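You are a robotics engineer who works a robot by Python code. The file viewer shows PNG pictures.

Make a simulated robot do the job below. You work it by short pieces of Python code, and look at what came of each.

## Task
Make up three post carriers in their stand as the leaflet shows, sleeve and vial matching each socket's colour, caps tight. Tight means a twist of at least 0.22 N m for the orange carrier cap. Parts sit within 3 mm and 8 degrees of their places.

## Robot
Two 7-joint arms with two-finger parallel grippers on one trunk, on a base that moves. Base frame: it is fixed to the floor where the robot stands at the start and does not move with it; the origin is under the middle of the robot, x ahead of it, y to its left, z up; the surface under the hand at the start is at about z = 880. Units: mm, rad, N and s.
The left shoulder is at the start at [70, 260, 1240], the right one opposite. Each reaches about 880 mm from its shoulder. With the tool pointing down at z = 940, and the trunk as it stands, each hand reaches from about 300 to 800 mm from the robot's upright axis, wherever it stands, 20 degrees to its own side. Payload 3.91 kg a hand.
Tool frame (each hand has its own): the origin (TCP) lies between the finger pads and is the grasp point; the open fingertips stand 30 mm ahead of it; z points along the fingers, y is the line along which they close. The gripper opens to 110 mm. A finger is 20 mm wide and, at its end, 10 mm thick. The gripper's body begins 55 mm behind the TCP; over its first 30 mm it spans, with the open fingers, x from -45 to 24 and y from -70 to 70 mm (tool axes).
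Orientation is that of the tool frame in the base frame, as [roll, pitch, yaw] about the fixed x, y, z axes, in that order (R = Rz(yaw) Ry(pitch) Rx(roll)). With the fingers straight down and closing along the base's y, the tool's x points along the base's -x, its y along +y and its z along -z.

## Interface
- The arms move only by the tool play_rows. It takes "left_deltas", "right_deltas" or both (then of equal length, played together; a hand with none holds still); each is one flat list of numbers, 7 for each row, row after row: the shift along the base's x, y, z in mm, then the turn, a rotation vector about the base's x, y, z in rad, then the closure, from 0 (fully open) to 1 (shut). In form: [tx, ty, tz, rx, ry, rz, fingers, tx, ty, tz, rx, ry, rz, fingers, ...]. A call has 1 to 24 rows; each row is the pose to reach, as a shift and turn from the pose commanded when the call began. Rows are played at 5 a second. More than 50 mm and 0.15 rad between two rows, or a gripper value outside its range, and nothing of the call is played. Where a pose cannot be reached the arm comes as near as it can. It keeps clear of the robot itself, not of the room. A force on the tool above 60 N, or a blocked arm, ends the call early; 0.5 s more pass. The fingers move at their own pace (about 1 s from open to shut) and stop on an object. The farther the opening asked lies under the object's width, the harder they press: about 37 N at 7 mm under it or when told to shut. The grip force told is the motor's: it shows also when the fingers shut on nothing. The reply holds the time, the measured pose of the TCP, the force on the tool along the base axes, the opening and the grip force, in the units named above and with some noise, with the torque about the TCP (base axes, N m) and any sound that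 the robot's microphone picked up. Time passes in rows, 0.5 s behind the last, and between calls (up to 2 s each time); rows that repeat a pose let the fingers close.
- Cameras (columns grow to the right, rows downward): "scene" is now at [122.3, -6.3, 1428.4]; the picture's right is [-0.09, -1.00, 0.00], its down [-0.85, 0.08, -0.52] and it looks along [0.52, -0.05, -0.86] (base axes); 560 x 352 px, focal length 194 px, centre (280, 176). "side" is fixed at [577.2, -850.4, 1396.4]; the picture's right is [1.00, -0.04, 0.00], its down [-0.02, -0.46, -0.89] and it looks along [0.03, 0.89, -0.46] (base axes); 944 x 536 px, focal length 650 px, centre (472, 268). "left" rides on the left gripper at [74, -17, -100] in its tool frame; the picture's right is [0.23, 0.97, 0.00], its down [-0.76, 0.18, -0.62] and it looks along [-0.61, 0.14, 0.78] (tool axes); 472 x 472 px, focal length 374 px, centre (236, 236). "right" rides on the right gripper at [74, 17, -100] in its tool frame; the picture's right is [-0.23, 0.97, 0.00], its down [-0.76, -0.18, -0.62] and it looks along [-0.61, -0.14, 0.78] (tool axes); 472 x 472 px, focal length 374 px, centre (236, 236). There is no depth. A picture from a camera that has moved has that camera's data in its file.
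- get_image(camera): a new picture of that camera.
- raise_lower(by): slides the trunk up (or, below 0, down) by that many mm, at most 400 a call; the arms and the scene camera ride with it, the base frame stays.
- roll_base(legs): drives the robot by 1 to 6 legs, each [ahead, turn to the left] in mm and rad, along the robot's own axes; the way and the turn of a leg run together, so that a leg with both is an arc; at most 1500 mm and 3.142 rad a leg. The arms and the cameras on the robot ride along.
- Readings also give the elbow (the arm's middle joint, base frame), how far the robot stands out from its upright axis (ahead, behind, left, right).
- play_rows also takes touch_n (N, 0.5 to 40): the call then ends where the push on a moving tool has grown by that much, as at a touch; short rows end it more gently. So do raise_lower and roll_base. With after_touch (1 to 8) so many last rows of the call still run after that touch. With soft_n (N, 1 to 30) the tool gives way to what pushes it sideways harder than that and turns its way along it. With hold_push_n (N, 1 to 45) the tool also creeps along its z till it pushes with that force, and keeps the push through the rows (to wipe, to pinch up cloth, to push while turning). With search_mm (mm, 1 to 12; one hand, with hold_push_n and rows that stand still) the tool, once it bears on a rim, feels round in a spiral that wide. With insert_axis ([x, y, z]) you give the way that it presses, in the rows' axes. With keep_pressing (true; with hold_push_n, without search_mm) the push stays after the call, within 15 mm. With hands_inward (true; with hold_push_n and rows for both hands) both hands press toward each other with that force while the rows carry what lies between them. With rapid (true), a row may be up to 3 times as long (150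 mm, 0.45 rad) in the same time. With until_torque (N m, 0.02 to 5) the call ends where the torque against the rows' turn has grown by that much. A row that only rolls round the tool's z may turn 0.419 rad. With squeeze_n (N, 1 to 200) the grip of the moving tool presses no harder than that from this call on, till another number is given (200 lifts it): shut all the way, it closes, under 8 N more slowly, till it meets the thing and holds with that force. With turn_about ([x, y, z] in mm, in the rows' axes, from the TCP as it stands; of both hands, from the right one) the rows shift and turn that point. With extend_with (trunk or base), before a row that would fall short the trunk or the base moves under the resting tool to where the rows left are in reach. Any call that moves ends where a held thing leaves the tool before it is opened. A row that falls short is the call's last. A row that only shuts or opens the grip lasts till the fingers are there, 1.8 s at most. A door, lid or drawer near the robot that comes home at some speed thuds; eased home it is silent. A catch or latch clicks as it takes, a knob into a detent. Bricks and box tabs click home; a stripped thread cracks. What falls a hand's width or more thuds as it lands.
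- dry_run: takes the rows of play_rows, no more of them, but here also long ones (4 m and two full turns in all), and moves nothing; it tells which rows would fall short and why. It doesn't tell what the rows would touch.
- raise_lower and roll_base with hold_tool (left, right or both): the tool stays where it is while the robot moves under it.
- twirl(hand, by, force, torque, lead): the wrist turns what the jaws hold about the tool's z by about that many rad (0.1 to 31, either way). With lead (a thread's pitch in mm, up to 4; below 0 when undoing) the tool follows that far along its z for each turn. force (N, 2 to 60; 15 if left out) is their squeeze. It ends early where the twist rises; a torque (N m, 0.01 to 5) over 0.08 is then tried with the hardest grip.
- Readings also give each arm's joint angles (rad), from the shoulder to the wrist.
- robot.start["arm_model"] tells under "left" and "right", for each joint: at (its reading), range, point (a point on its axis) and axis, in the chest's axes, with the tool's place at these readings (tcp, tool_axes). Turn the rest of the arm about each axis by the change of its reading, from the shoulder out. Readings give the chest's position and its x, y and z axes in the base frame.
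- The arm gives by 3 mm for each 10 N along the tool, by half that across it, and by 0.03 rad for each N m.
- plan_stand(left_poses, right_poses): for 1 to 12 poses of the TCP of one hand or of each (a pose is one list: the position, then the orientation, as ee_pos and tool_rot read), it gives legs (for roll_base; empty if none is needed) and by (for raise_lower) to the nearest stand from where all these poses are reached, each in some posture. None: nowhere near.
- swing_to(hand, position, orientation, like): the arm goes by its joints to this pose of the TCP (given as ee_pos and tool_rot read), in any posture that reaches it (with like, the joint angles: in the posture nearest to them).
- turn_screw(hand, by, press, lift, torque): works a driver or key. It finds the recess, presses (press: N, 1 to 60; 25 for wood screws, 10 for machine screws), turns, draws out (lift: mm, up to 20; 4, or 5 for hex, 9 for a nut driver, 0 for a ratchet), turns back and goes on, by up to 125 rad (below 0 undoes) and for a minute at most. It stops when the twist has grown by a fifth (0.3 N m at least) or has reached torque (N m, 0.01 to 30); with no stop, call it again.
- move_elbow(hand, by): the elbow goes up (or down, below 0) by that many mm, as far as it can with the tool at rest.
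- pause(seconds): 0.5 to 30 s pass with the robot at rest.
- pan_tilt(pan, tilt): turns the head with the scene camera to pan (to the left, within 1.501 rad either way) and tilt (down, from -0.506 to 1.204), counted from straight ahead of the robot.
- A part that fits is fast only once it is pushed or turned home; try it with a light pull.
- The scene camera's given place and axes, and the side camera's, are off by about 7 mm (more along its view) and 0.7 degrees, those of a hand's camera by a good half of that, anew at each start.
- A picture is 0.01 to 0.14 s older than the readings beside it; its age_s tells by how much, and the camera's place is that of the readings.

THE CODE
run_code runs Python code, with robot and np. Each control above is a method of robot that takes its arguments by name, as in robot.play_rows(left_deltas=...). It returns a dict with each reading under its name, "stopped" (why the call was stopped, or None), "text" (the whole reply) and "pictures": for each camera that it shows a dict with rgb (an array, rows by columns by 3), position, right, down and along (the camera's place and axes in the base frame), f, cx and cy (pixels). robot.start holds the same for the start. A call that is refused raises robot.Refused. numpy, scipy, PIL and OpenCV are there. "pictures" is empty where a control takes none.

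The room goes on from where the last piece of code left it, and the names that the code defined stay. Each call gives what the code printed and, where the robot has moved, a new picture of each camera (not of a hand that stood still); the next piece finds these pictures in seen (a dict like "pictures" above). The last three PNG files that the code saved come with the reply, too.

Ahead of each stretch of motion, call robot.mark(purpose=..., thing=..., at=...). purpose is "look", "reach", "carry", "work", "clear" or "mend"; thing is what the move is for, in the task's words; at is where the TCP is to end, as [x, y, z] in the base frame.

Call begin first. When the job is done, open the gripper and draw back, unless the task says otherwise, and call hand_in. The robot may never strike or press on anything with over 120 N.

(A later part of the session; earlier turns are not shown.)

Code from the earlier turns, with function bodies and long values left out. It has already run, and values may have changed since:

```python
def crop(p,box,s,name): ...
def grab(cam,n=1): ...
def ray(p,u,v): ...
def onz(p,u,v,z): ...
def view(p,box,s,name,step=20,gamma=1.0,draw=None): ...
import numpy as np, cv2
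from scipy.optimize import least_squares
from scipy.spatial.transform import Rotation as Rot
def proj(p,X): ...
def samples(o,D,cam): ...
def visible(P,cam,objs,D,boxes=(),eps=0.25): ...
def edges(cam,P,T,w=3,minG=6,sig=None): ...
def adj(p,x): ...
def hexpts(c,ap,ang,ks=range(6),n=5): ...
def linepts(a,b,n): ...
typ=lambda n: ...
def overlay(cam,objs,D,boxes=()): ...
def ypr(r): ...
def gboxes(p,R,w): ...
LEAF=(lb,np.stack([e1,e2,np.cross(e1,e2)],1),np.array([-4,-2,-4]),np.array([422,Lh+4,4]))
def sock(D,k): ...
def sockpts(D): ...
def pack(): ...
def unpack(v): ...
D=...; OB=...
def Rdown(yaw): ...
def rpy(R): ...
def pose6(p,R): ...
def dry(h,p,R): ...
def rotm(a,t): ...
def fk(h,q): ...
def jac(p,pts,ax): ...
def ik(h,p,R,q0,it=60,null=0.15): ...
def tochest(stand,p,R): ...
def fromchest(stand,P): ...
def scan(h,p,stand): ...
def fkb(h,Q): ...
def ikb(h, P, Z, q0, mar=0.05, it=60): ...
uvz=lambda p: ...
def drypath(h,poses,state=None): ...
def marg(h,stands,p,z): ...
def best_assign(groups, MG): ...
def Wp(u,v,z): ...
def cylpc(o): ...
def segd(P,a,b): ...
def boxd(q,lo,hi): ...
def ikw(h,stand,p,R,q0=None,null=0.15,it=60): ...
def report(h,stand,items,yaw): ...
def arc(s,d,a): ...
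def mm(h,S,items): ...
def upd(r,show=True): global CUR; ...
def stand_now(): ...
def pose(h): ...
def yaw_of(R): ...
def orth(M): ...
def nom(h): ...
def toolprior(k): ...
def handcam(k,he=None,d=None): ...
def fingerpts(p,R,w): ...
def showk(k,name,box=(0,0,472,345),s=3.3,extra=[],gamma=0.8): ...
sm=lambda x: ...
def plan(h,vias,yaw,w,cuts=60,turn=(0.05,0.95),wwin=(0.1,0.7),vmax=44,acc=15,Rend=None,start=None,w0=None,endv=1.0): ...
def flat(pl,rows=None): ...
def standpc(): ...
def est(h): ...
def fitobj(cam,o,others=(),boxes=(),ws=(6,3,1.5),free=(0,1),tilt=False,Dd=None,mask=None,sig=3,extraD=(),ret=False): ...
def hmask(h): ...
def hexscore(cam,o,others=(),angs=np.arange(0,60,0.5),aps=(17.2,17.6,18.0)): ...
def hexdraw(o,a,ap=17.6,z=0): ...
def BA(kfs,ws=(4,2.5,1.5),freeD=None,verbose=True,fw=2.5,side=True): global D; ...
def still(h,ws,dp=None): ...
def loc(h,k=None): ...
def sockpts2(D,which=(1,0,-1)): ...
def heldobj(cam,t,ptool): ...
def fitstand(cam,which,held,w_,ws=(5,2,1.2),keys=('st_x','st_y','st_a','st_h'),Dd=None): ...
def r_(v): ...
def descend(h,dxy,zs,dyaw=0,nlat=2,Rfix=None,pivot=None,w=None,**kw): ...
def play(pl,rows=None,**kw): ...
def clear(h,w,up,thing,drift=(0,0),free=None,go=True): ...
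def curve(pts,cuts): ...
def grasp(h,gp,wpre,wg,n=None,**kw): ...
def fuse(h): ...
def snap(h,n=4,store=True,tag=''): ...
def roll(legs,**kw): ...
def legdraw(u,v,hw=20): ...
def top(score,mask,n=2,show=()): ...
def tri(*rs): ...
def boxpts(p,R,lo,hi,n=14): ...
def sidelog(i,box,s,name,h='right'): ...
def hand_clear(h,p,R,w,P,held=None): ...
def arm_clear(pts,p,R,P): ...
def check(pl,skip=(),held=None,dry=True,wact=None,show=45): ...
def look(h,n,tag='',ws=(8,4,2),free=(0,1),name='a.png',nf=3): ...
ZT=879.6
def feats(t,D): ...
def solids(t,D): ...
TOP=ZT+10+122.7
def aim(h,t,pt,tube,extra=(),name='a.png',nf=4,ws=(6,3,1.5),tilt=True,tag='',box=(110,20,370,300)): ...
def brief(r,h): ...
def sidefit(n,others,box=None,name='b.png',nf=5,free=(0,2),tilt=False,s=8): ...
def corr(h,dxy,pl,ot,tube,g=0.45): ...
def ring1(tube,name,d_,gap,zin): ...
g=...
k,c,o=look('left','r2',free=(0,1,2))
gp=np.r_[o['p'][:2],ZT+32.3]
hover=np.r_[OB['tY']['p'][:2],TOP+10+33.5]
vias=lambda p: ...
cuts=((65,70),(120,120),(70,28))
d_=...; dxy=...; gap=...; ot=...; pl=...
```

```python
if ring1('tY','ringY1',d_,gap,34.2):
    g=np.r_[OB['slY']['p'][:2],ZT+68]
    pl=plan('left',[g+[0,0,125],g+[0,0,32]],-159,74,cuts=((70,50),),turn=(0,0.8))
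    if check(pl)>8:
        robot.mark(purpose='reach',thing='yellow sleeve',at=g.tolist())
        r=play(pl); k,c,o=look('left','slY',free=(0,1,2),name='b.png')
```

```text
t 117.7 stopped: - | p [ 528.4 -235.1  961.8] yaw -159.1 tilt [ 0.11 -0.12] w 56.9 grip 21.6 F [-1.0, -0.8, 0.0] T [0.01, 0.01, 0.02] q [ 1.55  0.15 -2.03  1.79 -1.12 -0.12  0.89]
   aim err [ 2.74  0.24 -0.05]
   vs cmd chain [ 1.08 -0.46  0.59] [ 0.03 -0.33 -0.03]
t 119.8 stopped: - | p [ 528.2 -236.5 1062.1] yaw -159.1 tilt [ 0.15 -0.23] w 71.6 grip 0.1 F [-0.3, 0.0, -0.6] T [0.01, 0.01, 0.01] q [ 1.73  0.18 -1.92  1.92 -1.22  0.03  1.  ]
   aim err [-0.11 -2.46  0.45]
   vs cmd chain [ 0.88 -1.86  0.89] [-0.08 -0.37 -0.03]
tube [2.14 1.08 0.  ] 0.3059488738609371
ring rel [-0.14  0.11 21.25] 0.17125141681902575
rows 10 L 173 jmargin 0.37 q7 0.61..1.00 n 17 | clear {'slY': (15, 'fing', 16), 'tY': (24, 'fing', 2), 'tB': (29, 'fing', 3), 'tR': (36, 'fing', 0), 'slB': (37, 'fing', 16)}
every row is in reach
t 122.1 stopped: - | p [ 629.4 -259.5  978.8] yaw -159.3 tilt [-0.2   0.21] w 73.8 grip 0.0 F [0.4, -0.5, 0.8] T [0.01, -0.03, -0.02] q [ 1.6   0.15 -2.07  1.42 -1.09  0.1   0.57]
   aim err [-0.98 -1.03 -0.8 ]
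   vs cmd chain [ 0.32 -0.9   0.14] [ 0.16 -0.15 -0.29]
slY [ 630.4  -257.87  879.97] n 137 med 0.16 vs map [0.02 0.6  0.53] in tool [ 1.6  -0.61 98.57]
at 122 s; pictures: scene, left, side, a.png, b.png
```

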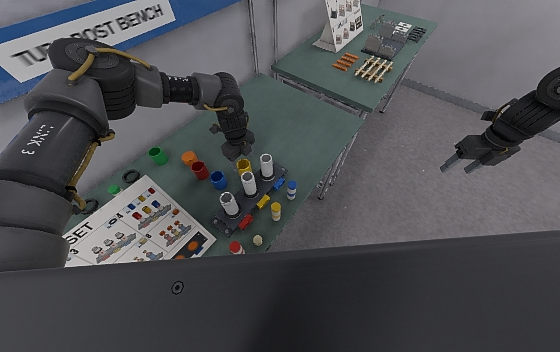

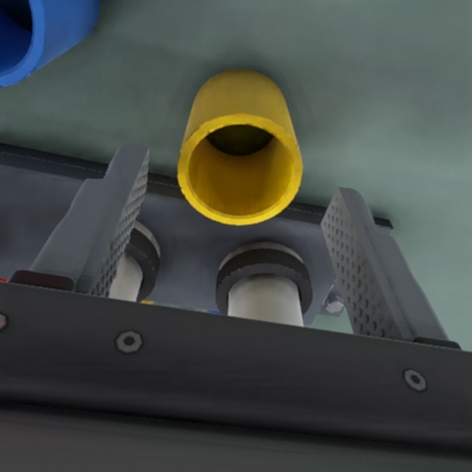

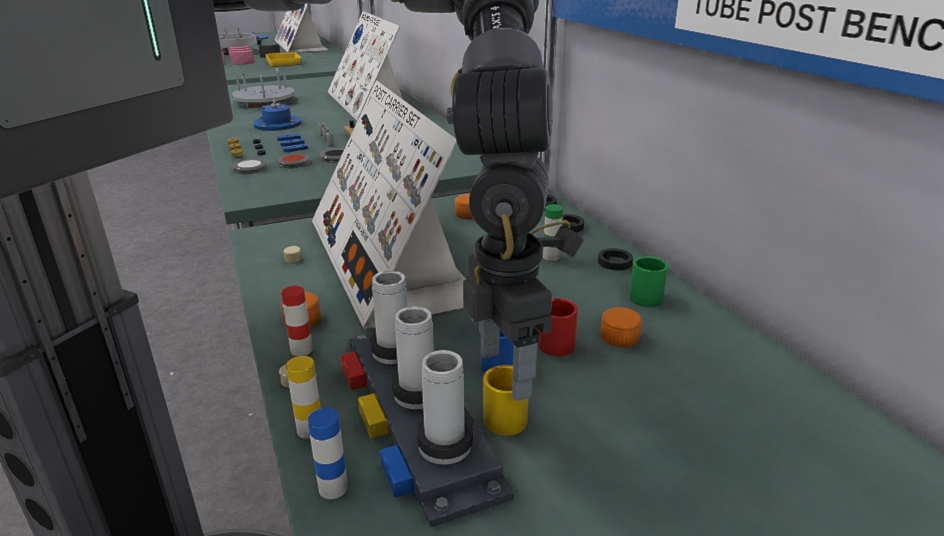

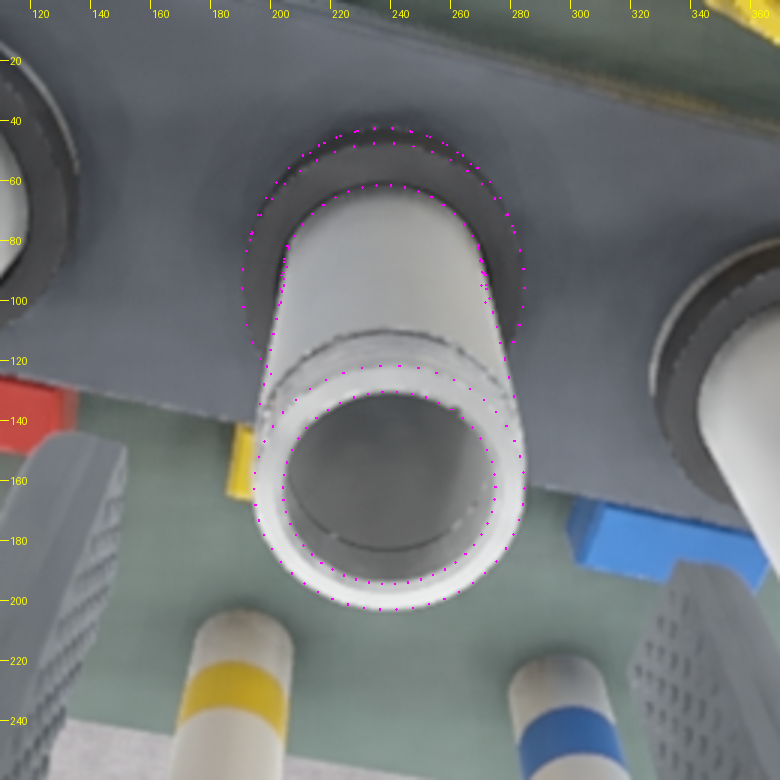

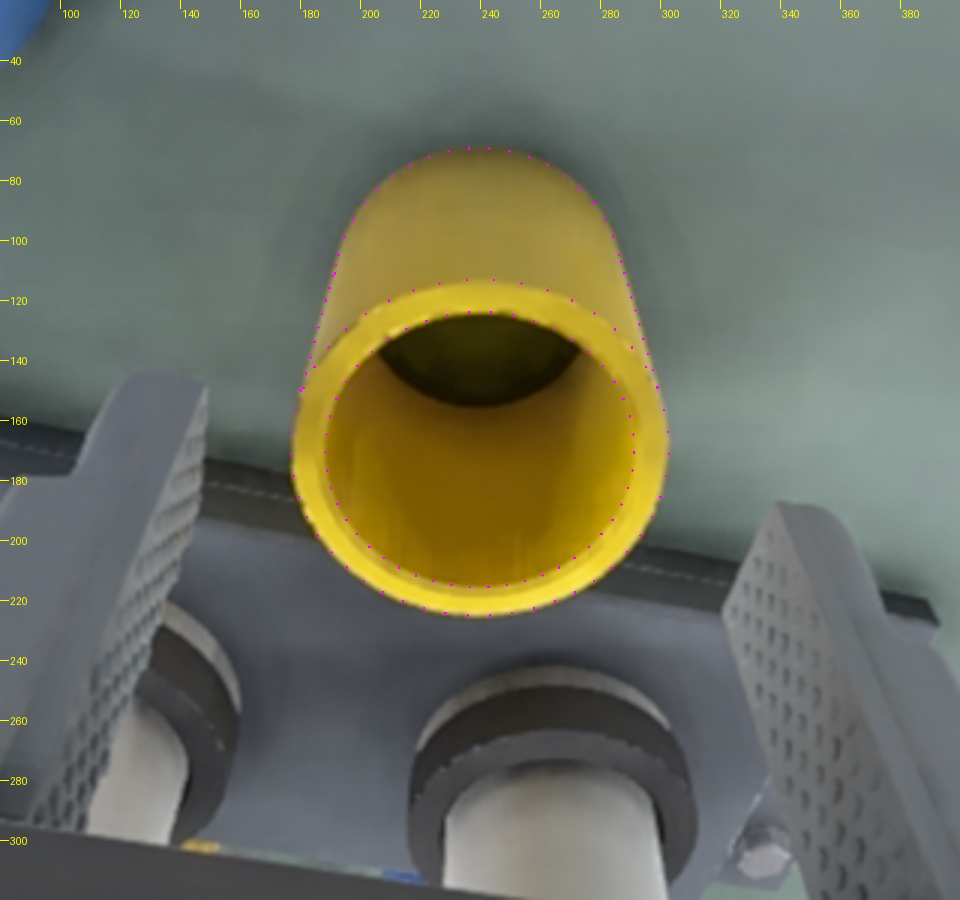

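```python
def localize(cam,h,held,w_,ws=(5,2.5,1.5),names=None):
    names=names or [n for n in OB if n.startswith(('t','ring','S'))]; obl=list(OB.values())+held; bx=gboxes(cam['p'],cam['R'],w_)+[LEAF]; v=np.zeros(6)
    def mk(v):
        q=adj(cam,v); return q
    for w in ws:
        cc=mk(v); M=[]
        for n in names:
            P,T=samples(OB[n],D,cc)
            if ((P-cc['position'])@cc['along']).min()<20: continue
            q,nn,ok,wt=edges(cc,P,T,w)
            if ok.sum()<5: continue
            ok&=visible(P,cc,obl,D,bx)&hmask(h)(q)
            if ok.sum()>4: M.append((P[ok],q[ok],nn[ok],wt[ok]*(1 if n[0]=='t' else 0.5)))
        P,q,nn,wt=[np.concatenate(x) for x in zip(*M)]
        s=least_squares(lambda v:np.r_[((proj(mk(v),P)-q)*nn).sum(1)*wt/1.0,v/[2,2,1,.002,.002,.002]],v,loss='soft_l1',f_scale=0.6); v=s.x
    return v,len(P),np.median(np.abs(s.fun[:len(P)])),P
def aim2(h,t,pt,tube,name='a.png',nf=4,ws=(6,3,1.5),tilt=True,box=(0,0,472,320),s=3,sig=(2,1,1.5)):
    k=snap(h,nf,tag='aim '+tube); c=loc(h); bx=gboxes(c['p'],c['R'],k['w'])
    ho=fitobj(c,heldobj(c,t,pt),boxes=bx,mask=hmask(h),ws=ws,free=(0,1,2),tilt=tilt,sig=sig); k['held']=dict(t=t,p=c['R'].T@(ho['p']-c['p']))
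    v,n,med,P=localize(c,h,[ho],k['w']); Rv=Rot.from_rotvec(v[3:]).as_matrix(); pm=c['position']+v[:3]+Rv@(ho['p']-c['position'])
    print('held in tool',k['held']['p'],'axis',np.degrees((Rv@ho['R'])[:2,2]),'n',ho['n'],'med %.2f'%ho['rms'],'| loc',v[:3],np.degrees(v[3:]),'n',n,'med %.2f'%med)
    dxy=(OB[tube]['p']-pm)[:2]; gap=pm[2]-OB[tube]['p'][2]-D['b_h']; print('dxy',dxy,'gap %.1f'%gap)
    Ph,_=samples(ho,D,c); Ph=Ph[visible(Ph,c,[ho],D,bx)]
    view(c,box,s,name,gamma=0.7,draw=[(Ph,(255,0,255)),((P-c['position']-v[:3])@Rv+c['position'],(255,0,0))])
    ot=dict(OB[tube],p=OB[tube]['p']-(pm-ho['p'])); return dxy,gap,ho,ot
def sleeve_carry(n,tube,o,thing,yaw=-159,lift=None):
    global pl
    gp=np.r_[o['p'][:2],ZT+68]; hover=np.r_[OB[tube]['p'][:2],TOP+10+68]
    vias=lambda p:[np.r_[p[:2],lift or hover[2]+45],hover+[0,0,48],hover]; cuts=((70,55),(50,30))
    pl=plan('left',vias(gp),yaw,46,cuts=cuts,w0=46,start=(gp,est('left')[1]))
    if check(pl,skip=(n,),held=(26,8,68),wact=52,dry=False)<=6: return
    r=grasp('left',gp,63,46); k,c=fuse('left')
    pl=plan('left',vias(c['p']),yaw,46,cuts=cuts,w0=46)
    if check(pl,skip=(n,),held=(26,8,68),wact=52)>6 and 48<r['left_width']<54:
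        robot.mark(purpose='carry',thing=thing,at=[*hover[:2],ZT+43.5+68])
        r=play(pl); OB.pop(n)
        dxy,gap,ho,ot=aim2('left','sleeve',[0,0,68],tube); return corr('left',dxy,pl,ot,tube),gap,ho
res_=sleeve_carry('slY','tY',o,'yellow sleeve')
```

```text
rows 13 L 305 jmargin 0.36 q7 0.54..1.07 n 30 | clear {'tY': (11, 'held', 29), 'stand': (20, 'held', 2), 'tB': (25, 'body', 0), 'slB': (38, 'fing', 0), 'ringB1': (41, 'held', 3)}
t 124.6 stopped: - | p [ 629.8 -256.2  948.4] yaw -158.6 tilt [ 0.14 -0.04] w 51.0 grip 21.9 F [0.6, 0.0, 1.4] T [-0.02, -0.04, -0.03] q [ 1.54  0.14 -2.08  1.39 -1.06  0.06  0.55]
   aim err [-0.6   1.67  0.8 ]
   vs cmd chain [-0.1   0.99  0.68] [ 0.02 -0.31  0.39]
rows 13 L 303 jmargin 0.36 q7 0.55..1.07 n 30 | clear {'tY': (11, 'held', 29), 'stand': (21, 'held', 0), 'tB': (25, 'body', 0), 'slB': (36, 'fing', 0), 'ringB1': (42, 'held', 0)}
every row is in reach
t 127.7 stopped: - | p [ 525.5 -239.2 1089.2] yaw -159.2 tilt [-0.13  0.17] w 51.0 grip 21.8 F [-0.9, 0.6, -0.7] T [0.0, 0.01, 0.01] q [ 1.83  0.17 -1.94  1.95 -1.18  0.12  1.03]
   aim err [-0.84 -3.86 -1.1 ]
   vs cmd chain [-1.16 -2.56 -0.05] [ 0.17 -0.15  0.11]
held in tool [ 0.63 -0.24 68.25] axis [ 0.47 -0.51] n 118 med 0.20 | loc [ 1.02 -0.52  0.08] [-0.02  0.17  0.  ] n 491 med 0.25
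dxy [0.4  2.17] gap 8.6
transient [-0.71 -2.67] -> correction [0.07 0.97]
at 128 s; pictures: scene, left, side, a.png
```

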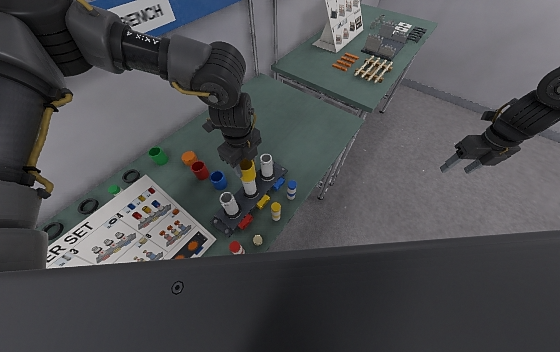

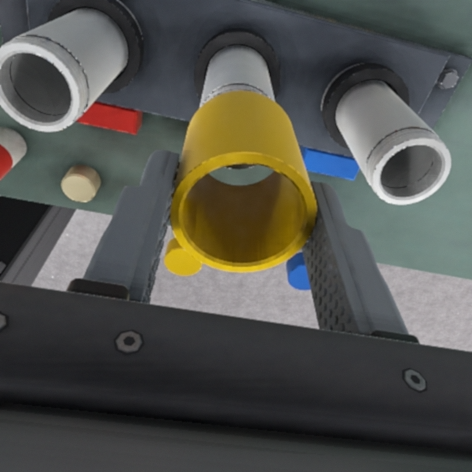

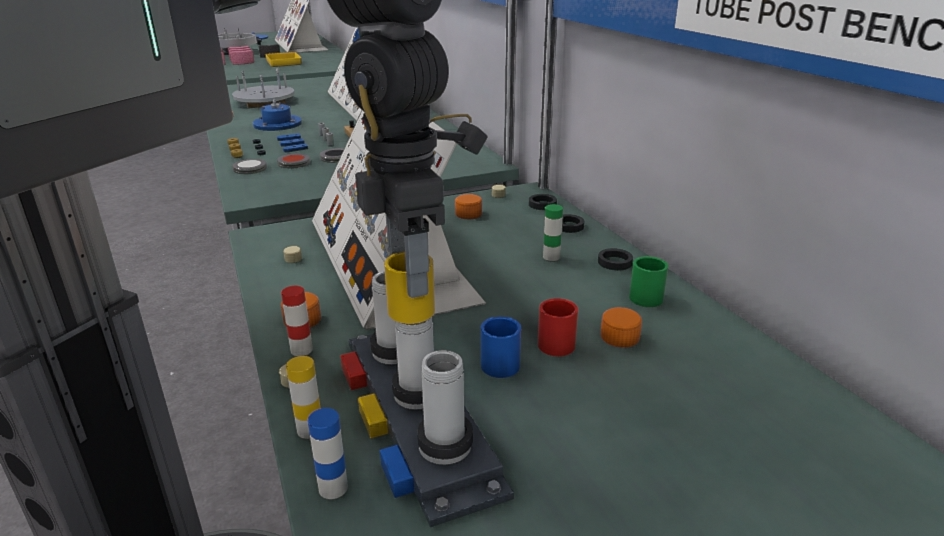

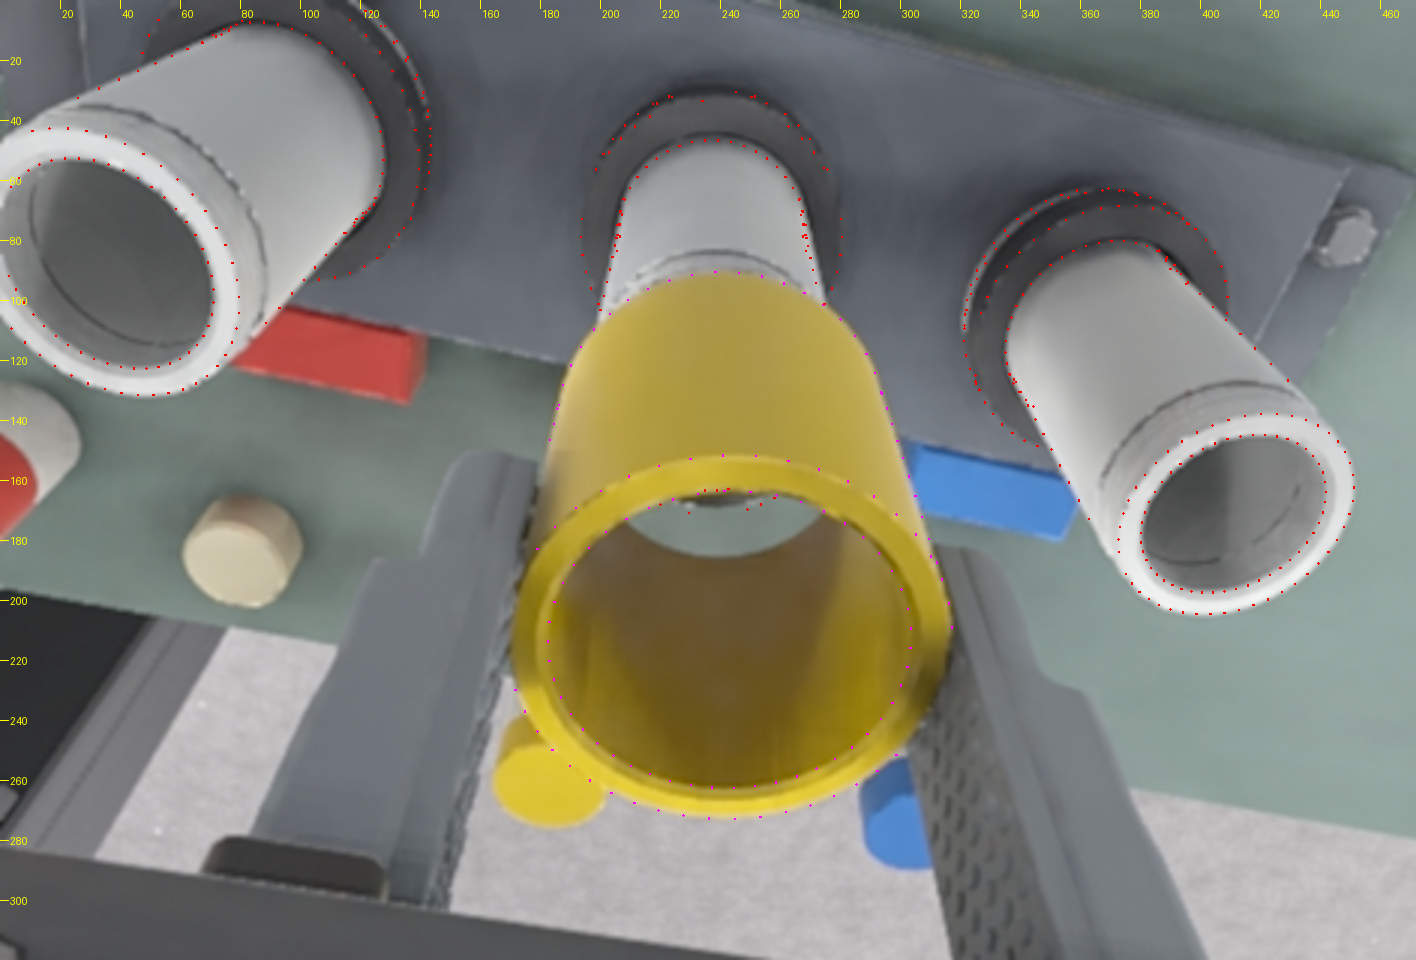

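```python
def sleeve_down(tube,name,d_,gap,ho,thing):
    tot=gap+122.7-33.5; z0=[gap*0.2,gap*0.5,gap-1,gap+3,gap+8]
    zs=z0+list(np.linspace(z0[-1],tot-6,8)[1:])+[tot-3,tot-1,tot+0.5,tot+2,tot+3.5,tot+5]
    z_before=est('left')[0][2]; r=descend('left',d_,zs,touch_n=5)
    k,c=fuse('left'); bx=gboxes(c['p'],c['R'],k['w'])
    hh=fitobj(c,heldobj(c,'sleeve',c['R'].T@np.zeros(3)+[0,0,68]),others=[OB[tube]],boxes=bx,mask=hmask('left'),ws=(4,2,1.5),free=(0,1,2),sig=(1.5,1,2))
    zb=hh['p'][2]; print('went down %.1f of %.1f; sleeve bottom z %.1f (want %.1f) in tool'%(z_before-c['p'][2],tot,zb,OB[tube]['p'][2]+33.5),c['R'].T@(hh['p']-c['p']))
    if abs(zb-OB[tube]['p'][2]-33.5)>3: return False
    clear('left',66,72,thing); OB[name]=dict(t='sleeve',p=OB[tube]['p']+[0,0,33.5],dz=43.5)
    return True
if sleeve_down('tY','SY',np.array([0.1,1.5]),res_[1],res_[2],'yellow sleeve'):
    sidefit('SY',['tB','tY','ringY1'],(375,300,475,420),s=8)
    fuse('left'); g=np.r_[OB['slB']['p'][:2],ZT+68]
    pl=plan('left',[g+[0,0,125],g+[0,0,32]],-159,74,cuts=((70,50),),turn=(0,0.8))
    if check(pl)>8:
        robot.mark(purpose='reach',thing='blue sleeve',at=g.tolist())
        r=play(pl); k,c,o=look('left','slB',free=(0,1,2))
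```

```text
t 132.8 stopped: stopped in row 15 (left hand): the force on the tool changed by as much as was asked; the comma | p [ 526.9 -236.1  994.2] yaw -159.2 tilt [-0.15  0.23] w 51.0 grip 21.6 F [0.1, 0.6, -0.1] T [-0.02, 0.01, 0.01] q [ 1.64  0.14 -2.05  1.84 -1.1  -0.05  0.94]
   aim err [ 1.69 -0.18  8.32]
went down 94.3 of 97.8; sleeve bottom z 926.7 (want 922.9) in tool [ 0.93 -0.11 67.73]
at 133 s; pictures: scene, left, side
```

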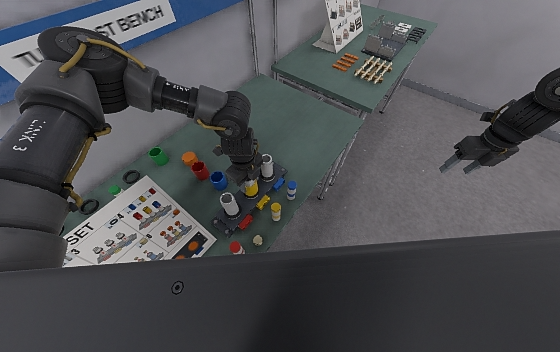

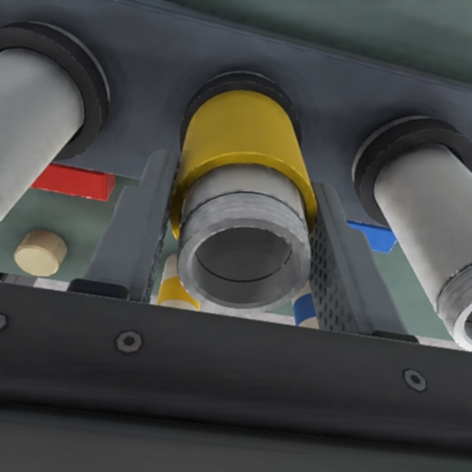

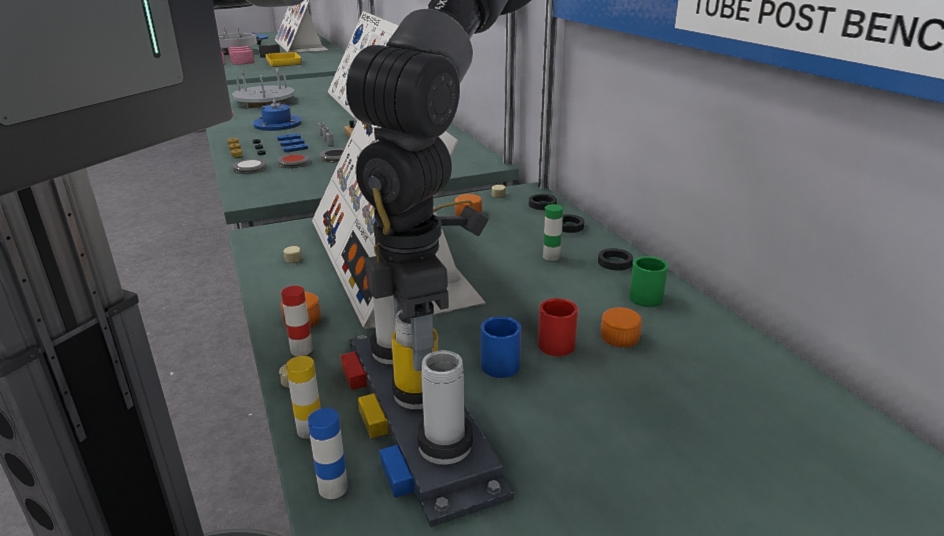

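```python
OB['SY']=dict(t='sleeve',p=OB['tY']['p']+[0,0,33.5],dz=43.5)
o=sidefit('SY',['tB','tY','ringY1'],(375,290,475,420),s=7)
print(list(OB.keys()))
```

```text
side fit SY d [1.18 0.   1.79] z 924.7 n 49 med 0.27 
['capA', 'capB', 'capC', 'plugA', 'plugB', 'plugC', 'r3', 'r4', 'r5', 'slB', 'slG', 'slR', 'vB', 'vG', 'vR', 'vY', 'tY', 'tR', 'tB', 'ringB1', 'ringR1', 'ringY1', 'SY']
at 133 s; pictures: b.png
```

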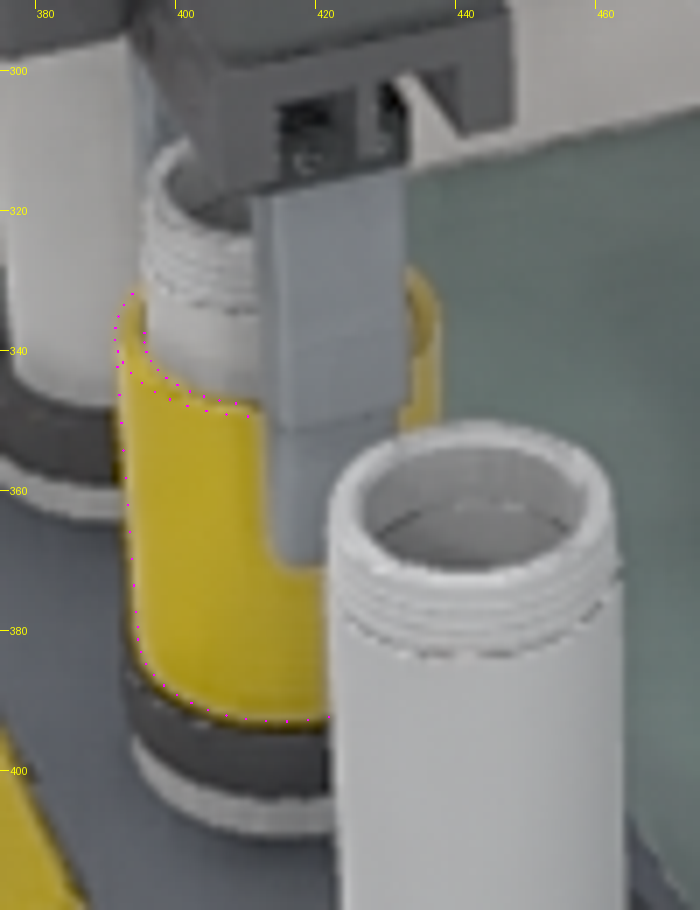

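```python
r=clear('left',66,72,'yellow sleeve')
o=sidefit('SY',['tB','tY','ringY1'],(375,290,475,420),s=7)
g=np.r_[OB['slB']['p'][:2],ZT+68]
fuse('left')
p0=est('left')[0]; print(p0)
pl=plan('left',[np.r_[g[:2],p0[2]+8],g+[0,0,32]],-159,74,cuts=((70,55),),turn=(0,0.8))
print(check(pl))
print(np.array([r_[0] for r_ in pl['rows']]))
```

```text
t 135.0 stopped: - | p [ 525.4 -234.8 1067. ] yaw -159.2 tilt [-0.13  0.17] w 65.9 grip 0.0 F [-0.3, -0.2, -0.5] T [-0.01, 0.03, 0.04] q [ 1.77  0.17 -1.95  1.94 -1.18  0.07  1.01]
   aim err [-1.46 -0.07  0.59]
   vs cmd chain [-1.5  1.3  0.8] [-0.05 -0.02  0.  ]
side fit SY d [0.75 0.   2.64] z 925.6 n 87 med 0.33 
[ 526.17 -233.8  1067.57]
rows 11 L 206 jmargin 0.38 q7 0.60..1.02 n 20 | clear {'slB': (15, 'fing', 19), 'tY': (28, 'fing', 1), 'tR': (37, 'fing', 2), 'tB': (42, 'fing', 0)}
every row is in reach
15.098594491638147
[[ 531.6  -229.54 1067.98]
 [ 547.9  -216.79 1069.21]
 [ 572.79 -197.31 1071.09]
 [ 592.17 -182.14 1071.32]
 [ 607.88 -169.84 1067.52]
 [ 619.73 -160.57 1059.42]
 [ 627.71 -154.32 1046.98]
 [ 631.65 -151.24 1030.31]
 [ 632.14 -150.85 1007.25]
 [ 632.14 -150.85  986.51]
 [ 632.14 -150.85  979.6 ]]
at 135 s; pictures: scene, left, side, b.png
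```

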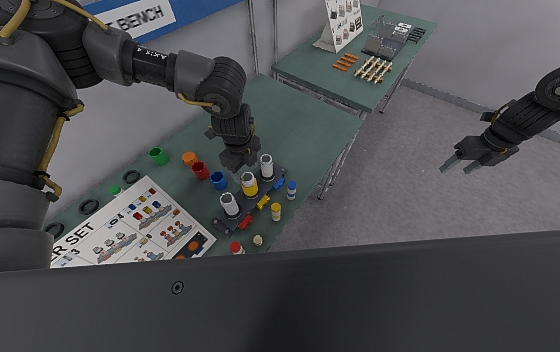

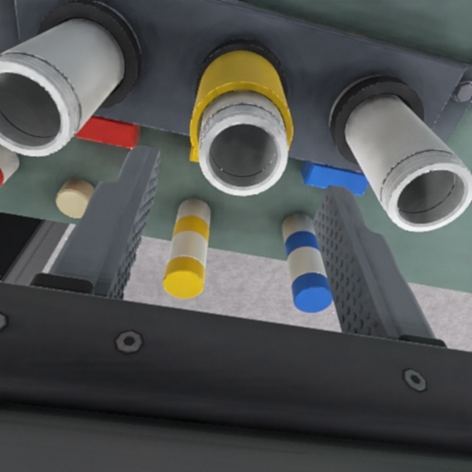

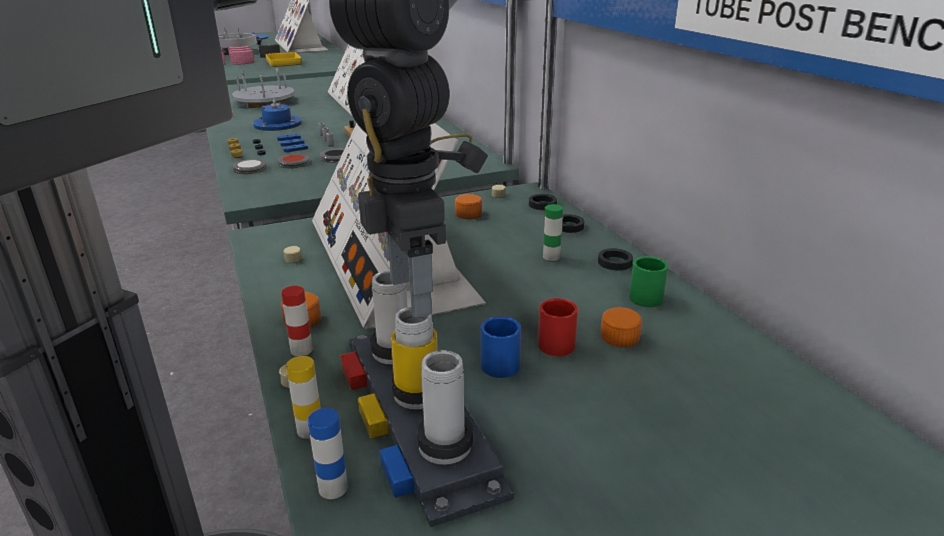

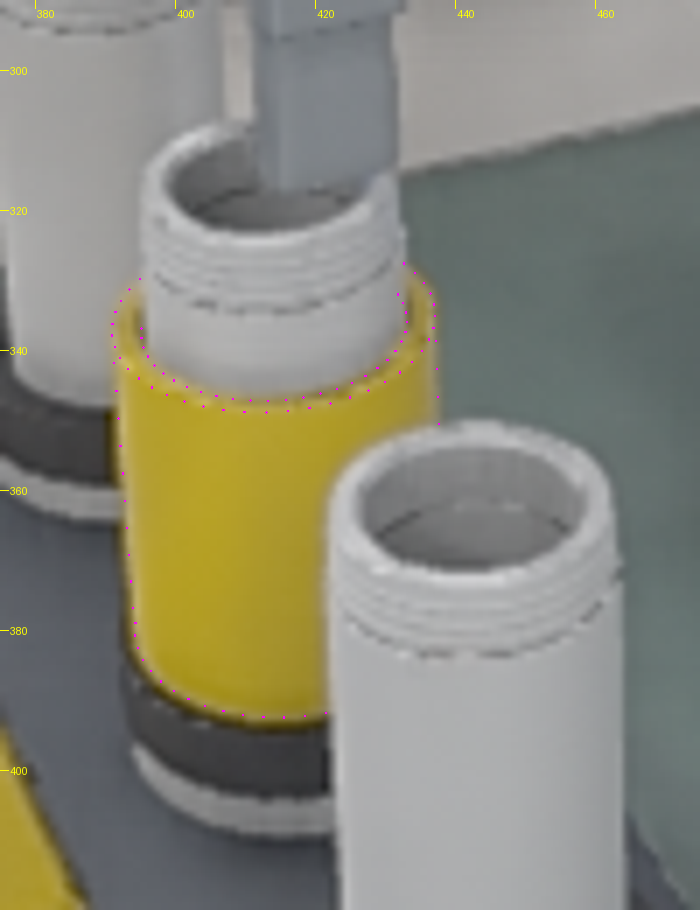

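```python
OB['SY']['p']=OB['tY']['p']+[0,0,35]
robot.mark(purpose='reach',thing='blue sleeve',at=g.tolist())
r=play(pl)
k,c,o=look('left','slB',free=(0,1,2))
```

```text
t 137.5 stopped: - | p [ 633.7 -153.3  979.8] yaw -159.0 tilt [ 0.21 -0.08] w 74.0 grip 0.2 F [-0.2, -0.2, -0.6] T [0.03, 0.0, 0.03] q [ 1.64  0.42 -2.12  1.74 -1.04 -0.03  0.58]
   aim err [ 1.56 -2.45  0.2 ]
   vs cmd chain [ 0.82 -0.14  1.57] [-0.21 -0.18 -0.03]
slB [ 632.03 -150.23  879.55] n 138 med 0.20 vs map [-0.12  0.63  0.11] in tool [ -1.85  -2.53 100.16]
at 137 s; pictures: scene, left, side, a.png
```

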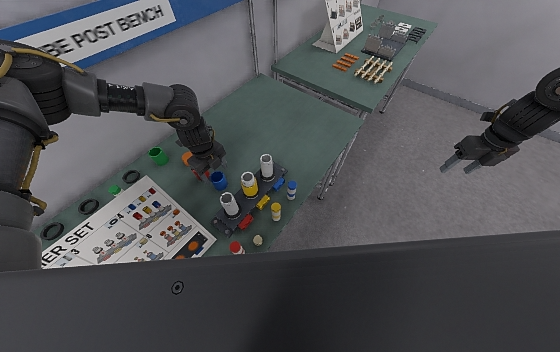

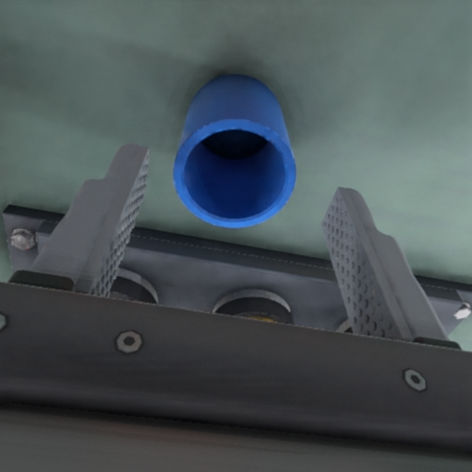

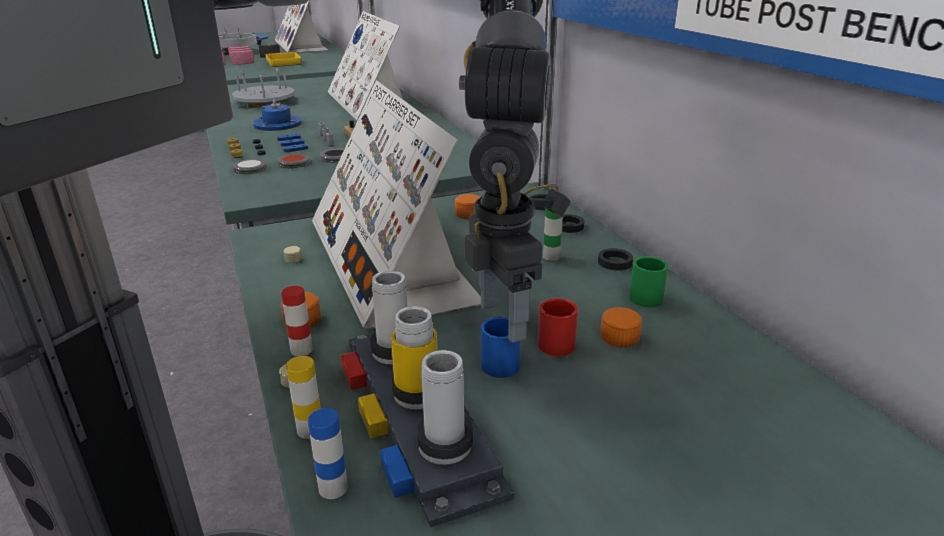

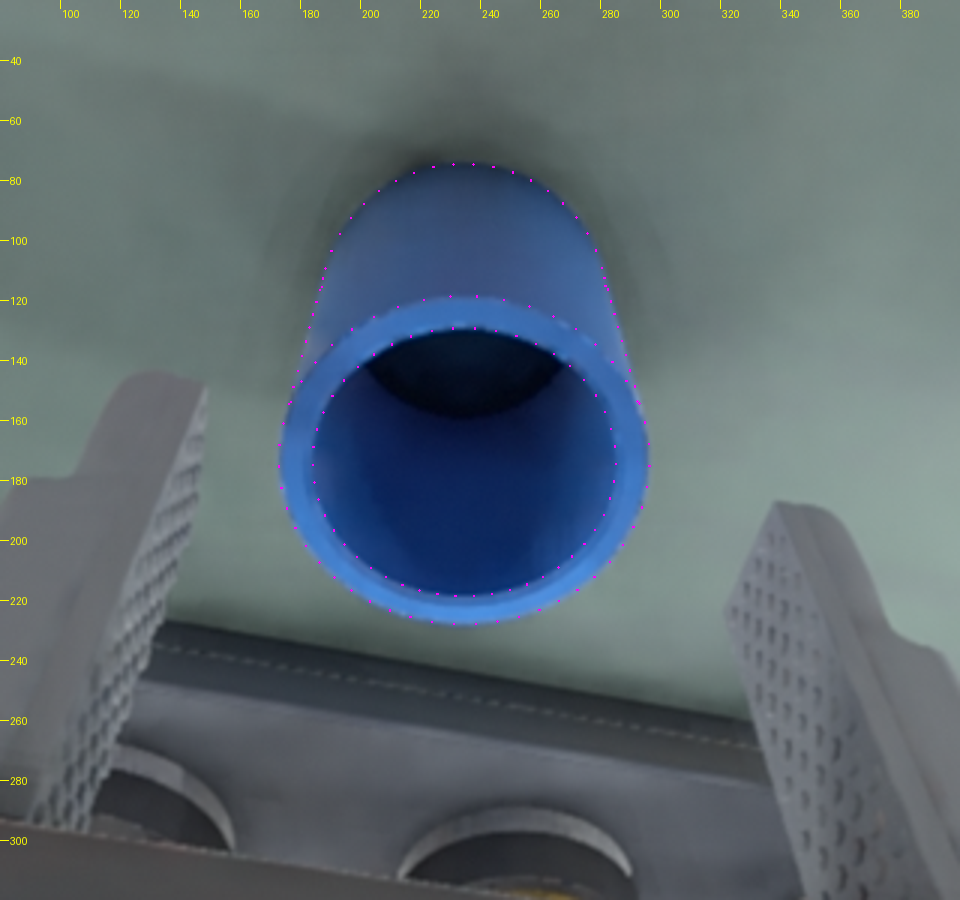

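```python
res=sleeve_carry('slB','tB',o,'blue sleeve'); print(res and res[:2])
```

```text
rows 15 L 386 jmargin 0.35 q7 0.55..0.89 n 38 | clear {'tB': (11, 'held', 37), 'slR': (41, 'held', 0)}
t 139.5 stopped: - | p [ 630.  -150.9  946.6] yaw -159.1 tilt [ 0.07 -0.01] w 50.2 grip 21.6 F [0.1, 0.5, 0.2] T [0.0, 0.02, 0.02] q [ 1.57  0.4  -2.13  1.7  -1.01 -0.08  0.55]
   aim err [-2.03 -0.67 -1.  ]
   vs cmd chain [-0.51  0.82  0.49] [-0.25 -0.14 -0.14]
rows 15 L 386 jmargin 0.35 q7 0.55..0.89 n 38 | clear {'tB': (11, 'held', 37), 'slR': (42, 'held', 0)}
every row is in reach
t 143.0 stopped: - | p [ 561.6 -326.5 1090.7] yaw -159.1 tilt [-0.27  0.24] w 50.2 grip 21.1 F [-0.5, -0.1, -0.6] T [0.0, 0.01, -0.03] q [ 1.8  -0.01 -1.96  1.5  -1.19  0.26  0.8 ]
   aim err [ 1.42 -3.01  0.4 ]
   vs cmd chain [ 0.7  -1.    1.05] [-0.1   0.16 -0.2 ]
held in tool [ 1.73 -0.05 67.33] axis [ 0.27 -0.53] n 110 med 0.28 | loc [-0.26 -0.16 -0.26] [ 0.05 -0.03  0.88] n 314 med 0.28
dxy [-3.45  1.29] gap 11.0
transient [ 2.19 -2.13] -> correction [-2.46  0.33]
(array([-2.46,  0.33]), np.float64(10.966783519507558))
at 143 s; pictures: scene, left, side, a.png
```

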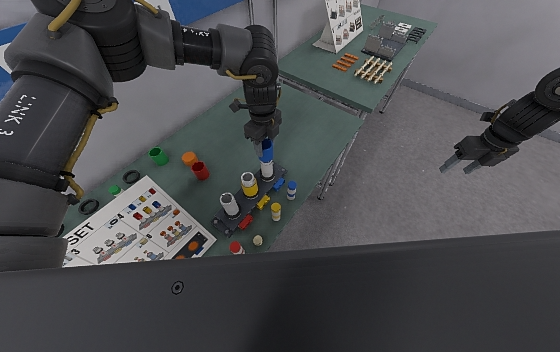

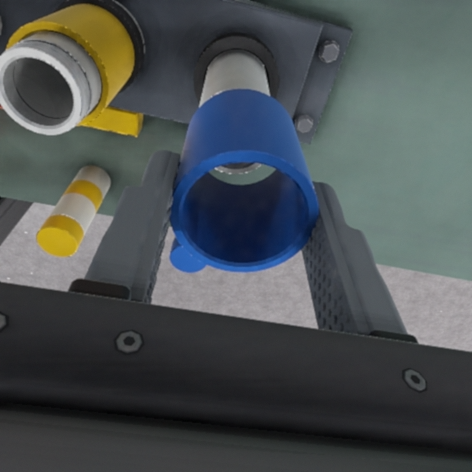

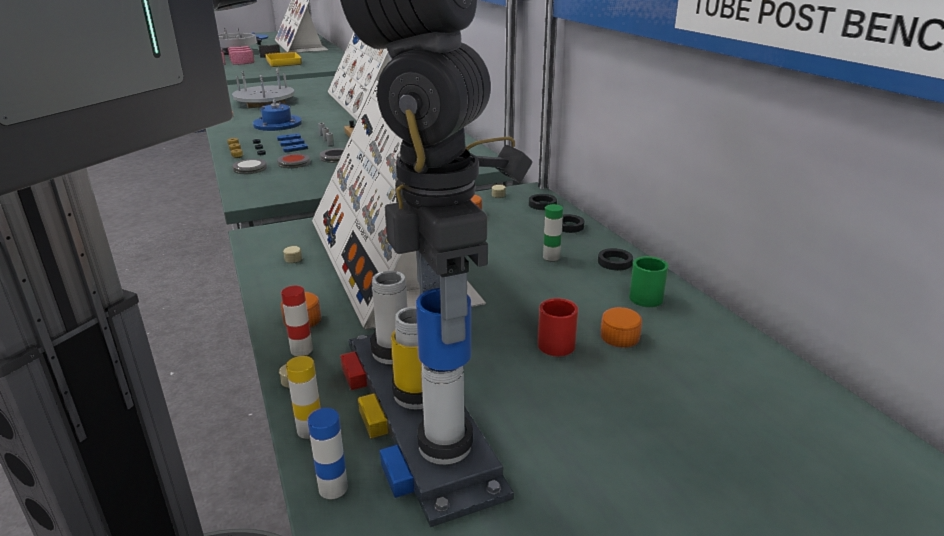

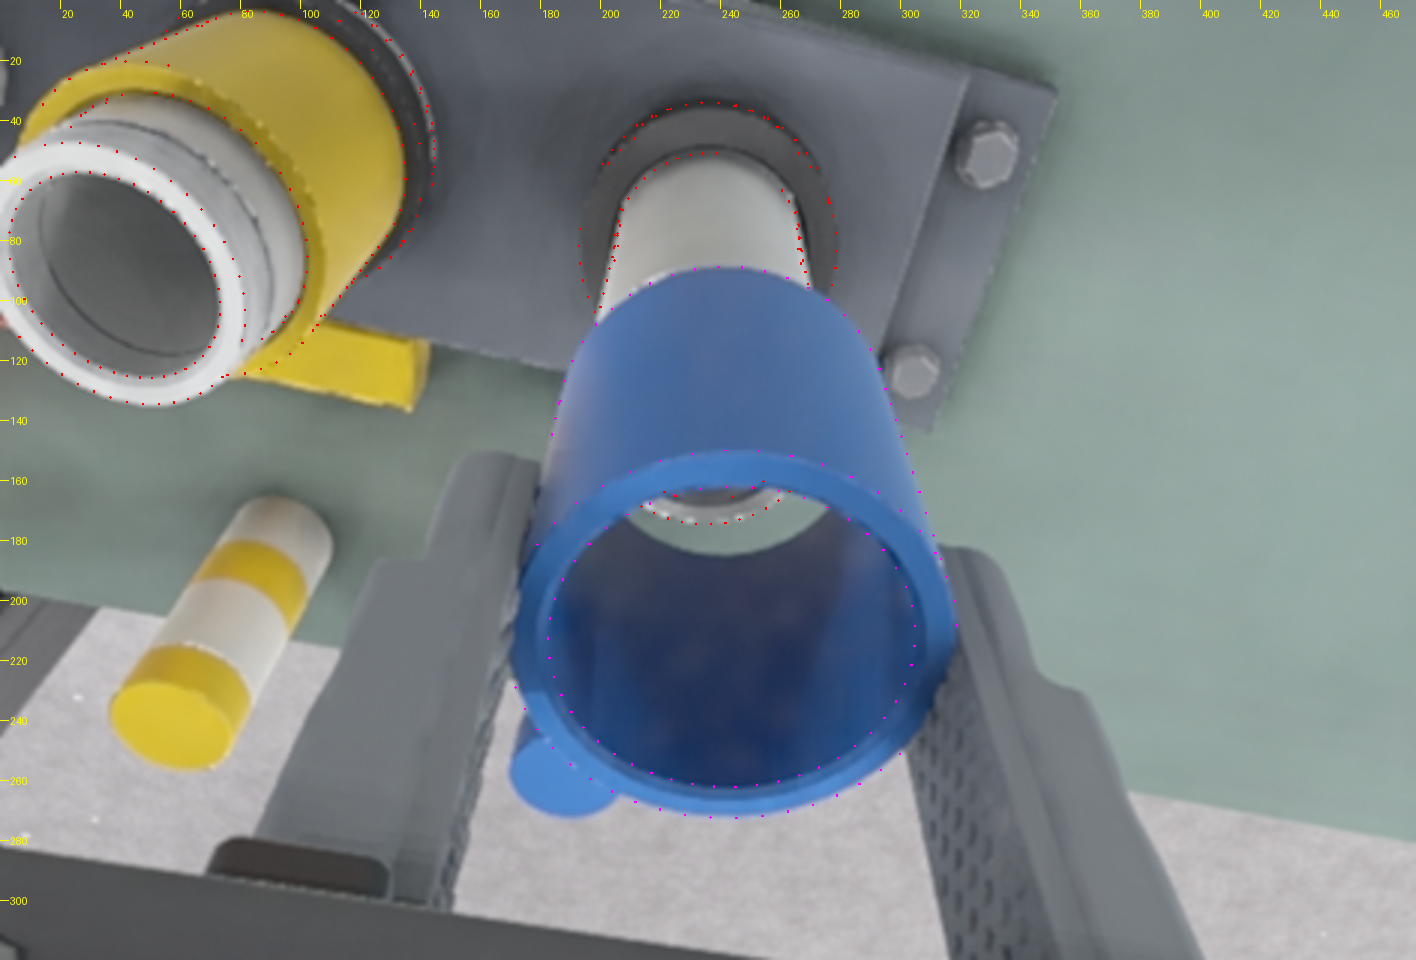

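```python
def sleeve_down(tube,name,d_,gap,ho,thing):
    tot=gap+122.7-35; z0=[gap*0.2,gap*0.5,gap-1,gap+3,gap+8]
    zs=z0+list(np.linspace(z0[-1],tot-6,8)[1:])+[tot-3,tot-1,tot+0.5,tot+2,tot+3.5,tot+5]
    z_before=est('left')[0][2]; r=descend('left',d_,zs,touch_n=5)
    k,c=fuse('left'); bx=gboxes(c['p'],c['R'],k['w'])
    hh=fitobj(c,heldobj(c,'sleeve',c['R'].T@np.zeros(3)+[0,0,68]),others=[OB[tube]],boxes=bx,mask=hmask('left'),ws=(4,2,1.5),free=(0,1,2),sig=(1.5,1,2))
    zb=hh['p'][2]; print('went down %.1f of %.1f; sleeve bottom z %.1f (want %.1f) in tool'%(z_before-c['p'][2],tot,zb,OB[tube]['p'][2]+35),c['R'].T@(hh['p']-c['p']))
    if abs(zb-OB[tube]['p'][2]-35)>4: return False
    clear('left',66,72,thing); OB[name]=dict(t='sleeve',p=OB[tube]['p']+[0,0,35],dz=45)
    return True
print(sleeve_down('tB','SB',*res,'blue sleeve'))
if 'SB' in OB:
    o=sidefit('SB',['tB','ringB1'],(385,320,495,470),s=6)
```

```text
t 148.4 stopped: stopped in row 17 (left hand): the force on the tool changed by as much as was asked; the comma | p [ 558.8 -324.9  993.7] yaw -159.1 tilt [-0.27  0.24] w 50.2 grip 21.6 F [-0.2, -0.2, 0.5] T [0.01, 0.01, -0.01] q [ 1.62 -0.05 -2.06  1.41 -1.09  0.13  0.75]
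   aim err [-0.59 -0.58  6.61]
went down 97.6 of 98.7; sleeve bottom z 928.8 (want 924.4) in tool [ 2.34 -0.26 64.34]
False
at 148 s; pictures: scene, left, side
```

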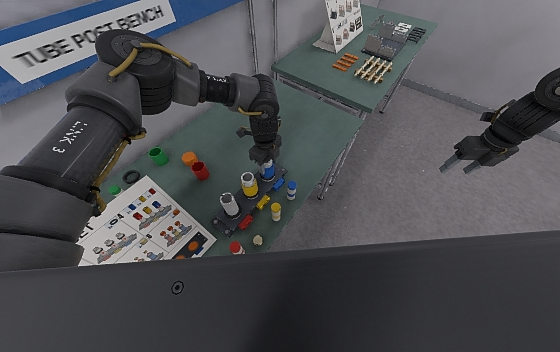

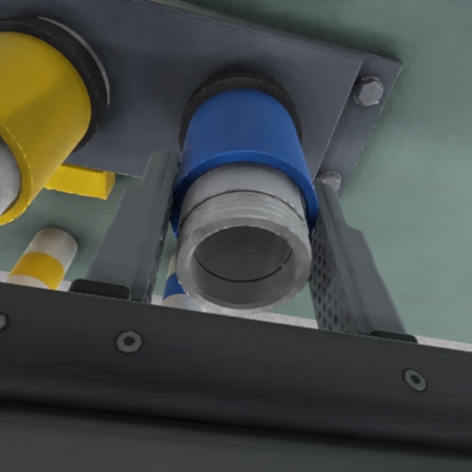

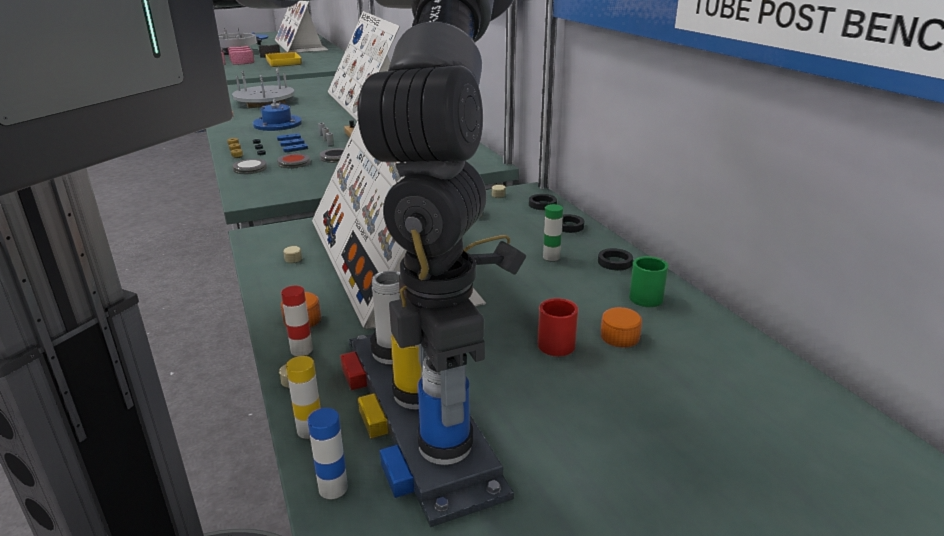

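```python
OB['SB']=dict(t='sleeve',p=OB['tB']['p']+[0,0,35],dz=45)
o=sidefit('SB',['tB','ringB1'],(390,350,500,475),s=8)
print(OB['tB'],OB['ringB1'],D)
```

```text
side fit SB d [ 0.61  0.   -0.48] z 924.0 n 56 med 0.27 
{'t': 'body', 'p': array([ 560.18, -323.49,  889.44]), 'dz': 10.0} {'t': 'ring', 'p': array([ 560.18, -323.49,  910.44]), 'dz': 31} {'ring_ri': 21.59, 'ring_ro': np.float64(29.44264802673705), 'ring_h': 12.99, 'sl_ri': np.float64(21.410561082990025), 'sl_ro': np.float64(26.014921382800903), 'sl_h': np.float64(59.84158125772893), 'cap_r': np.float64(27.092239180027168), 'cap_h': np.float64(30.625275303955384), 'plug_r': np.float64(14.788733779310459), 'plug_h': np.float64(17.095815387928944), 'v_r': np.float64(14.730954546412788), 'v_rc': np.float64(14.887237900499027), 'v_h': np.float64(93.78390656570406), 'v_ch': np.float64(14.333800485563337), 'b_rf': np.float64(28.010525027704773), 'b_z1': np.float64(13.313490982129004), 'b_z2': np.float64(19.707642926400663), 'b_ri': np.float64(15.685016571925363), 'b_ro': np.float64(21.00772600372788), 'b_h': np.float64(122.67987054108151), 'zt': np.float64(879.4380001335204), 'st_h': np.float64(20.31510172595579), 's_ap': np.float64(18.61956557688134), 'st_x': np.float64(526.7858781964559), 'st_y': np.float64(-234.99216979226446), 'st_a': np.float64(0.3651409150798003), 'st_d': np.float64(94.97937408833471), 's_a': np.float64(0.5235987755982988), 'b_ap': 18.0, 'b_rt': np.float64(19.82846879094372), 's_ao': 20.15, 's_ai': 18.6, 's_ch': 1.4, 'ring_c1': 1.21, 'ring_c0': 0.67, 'sl_c1': 1.0}
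at 148 s; pictures: b.png
```

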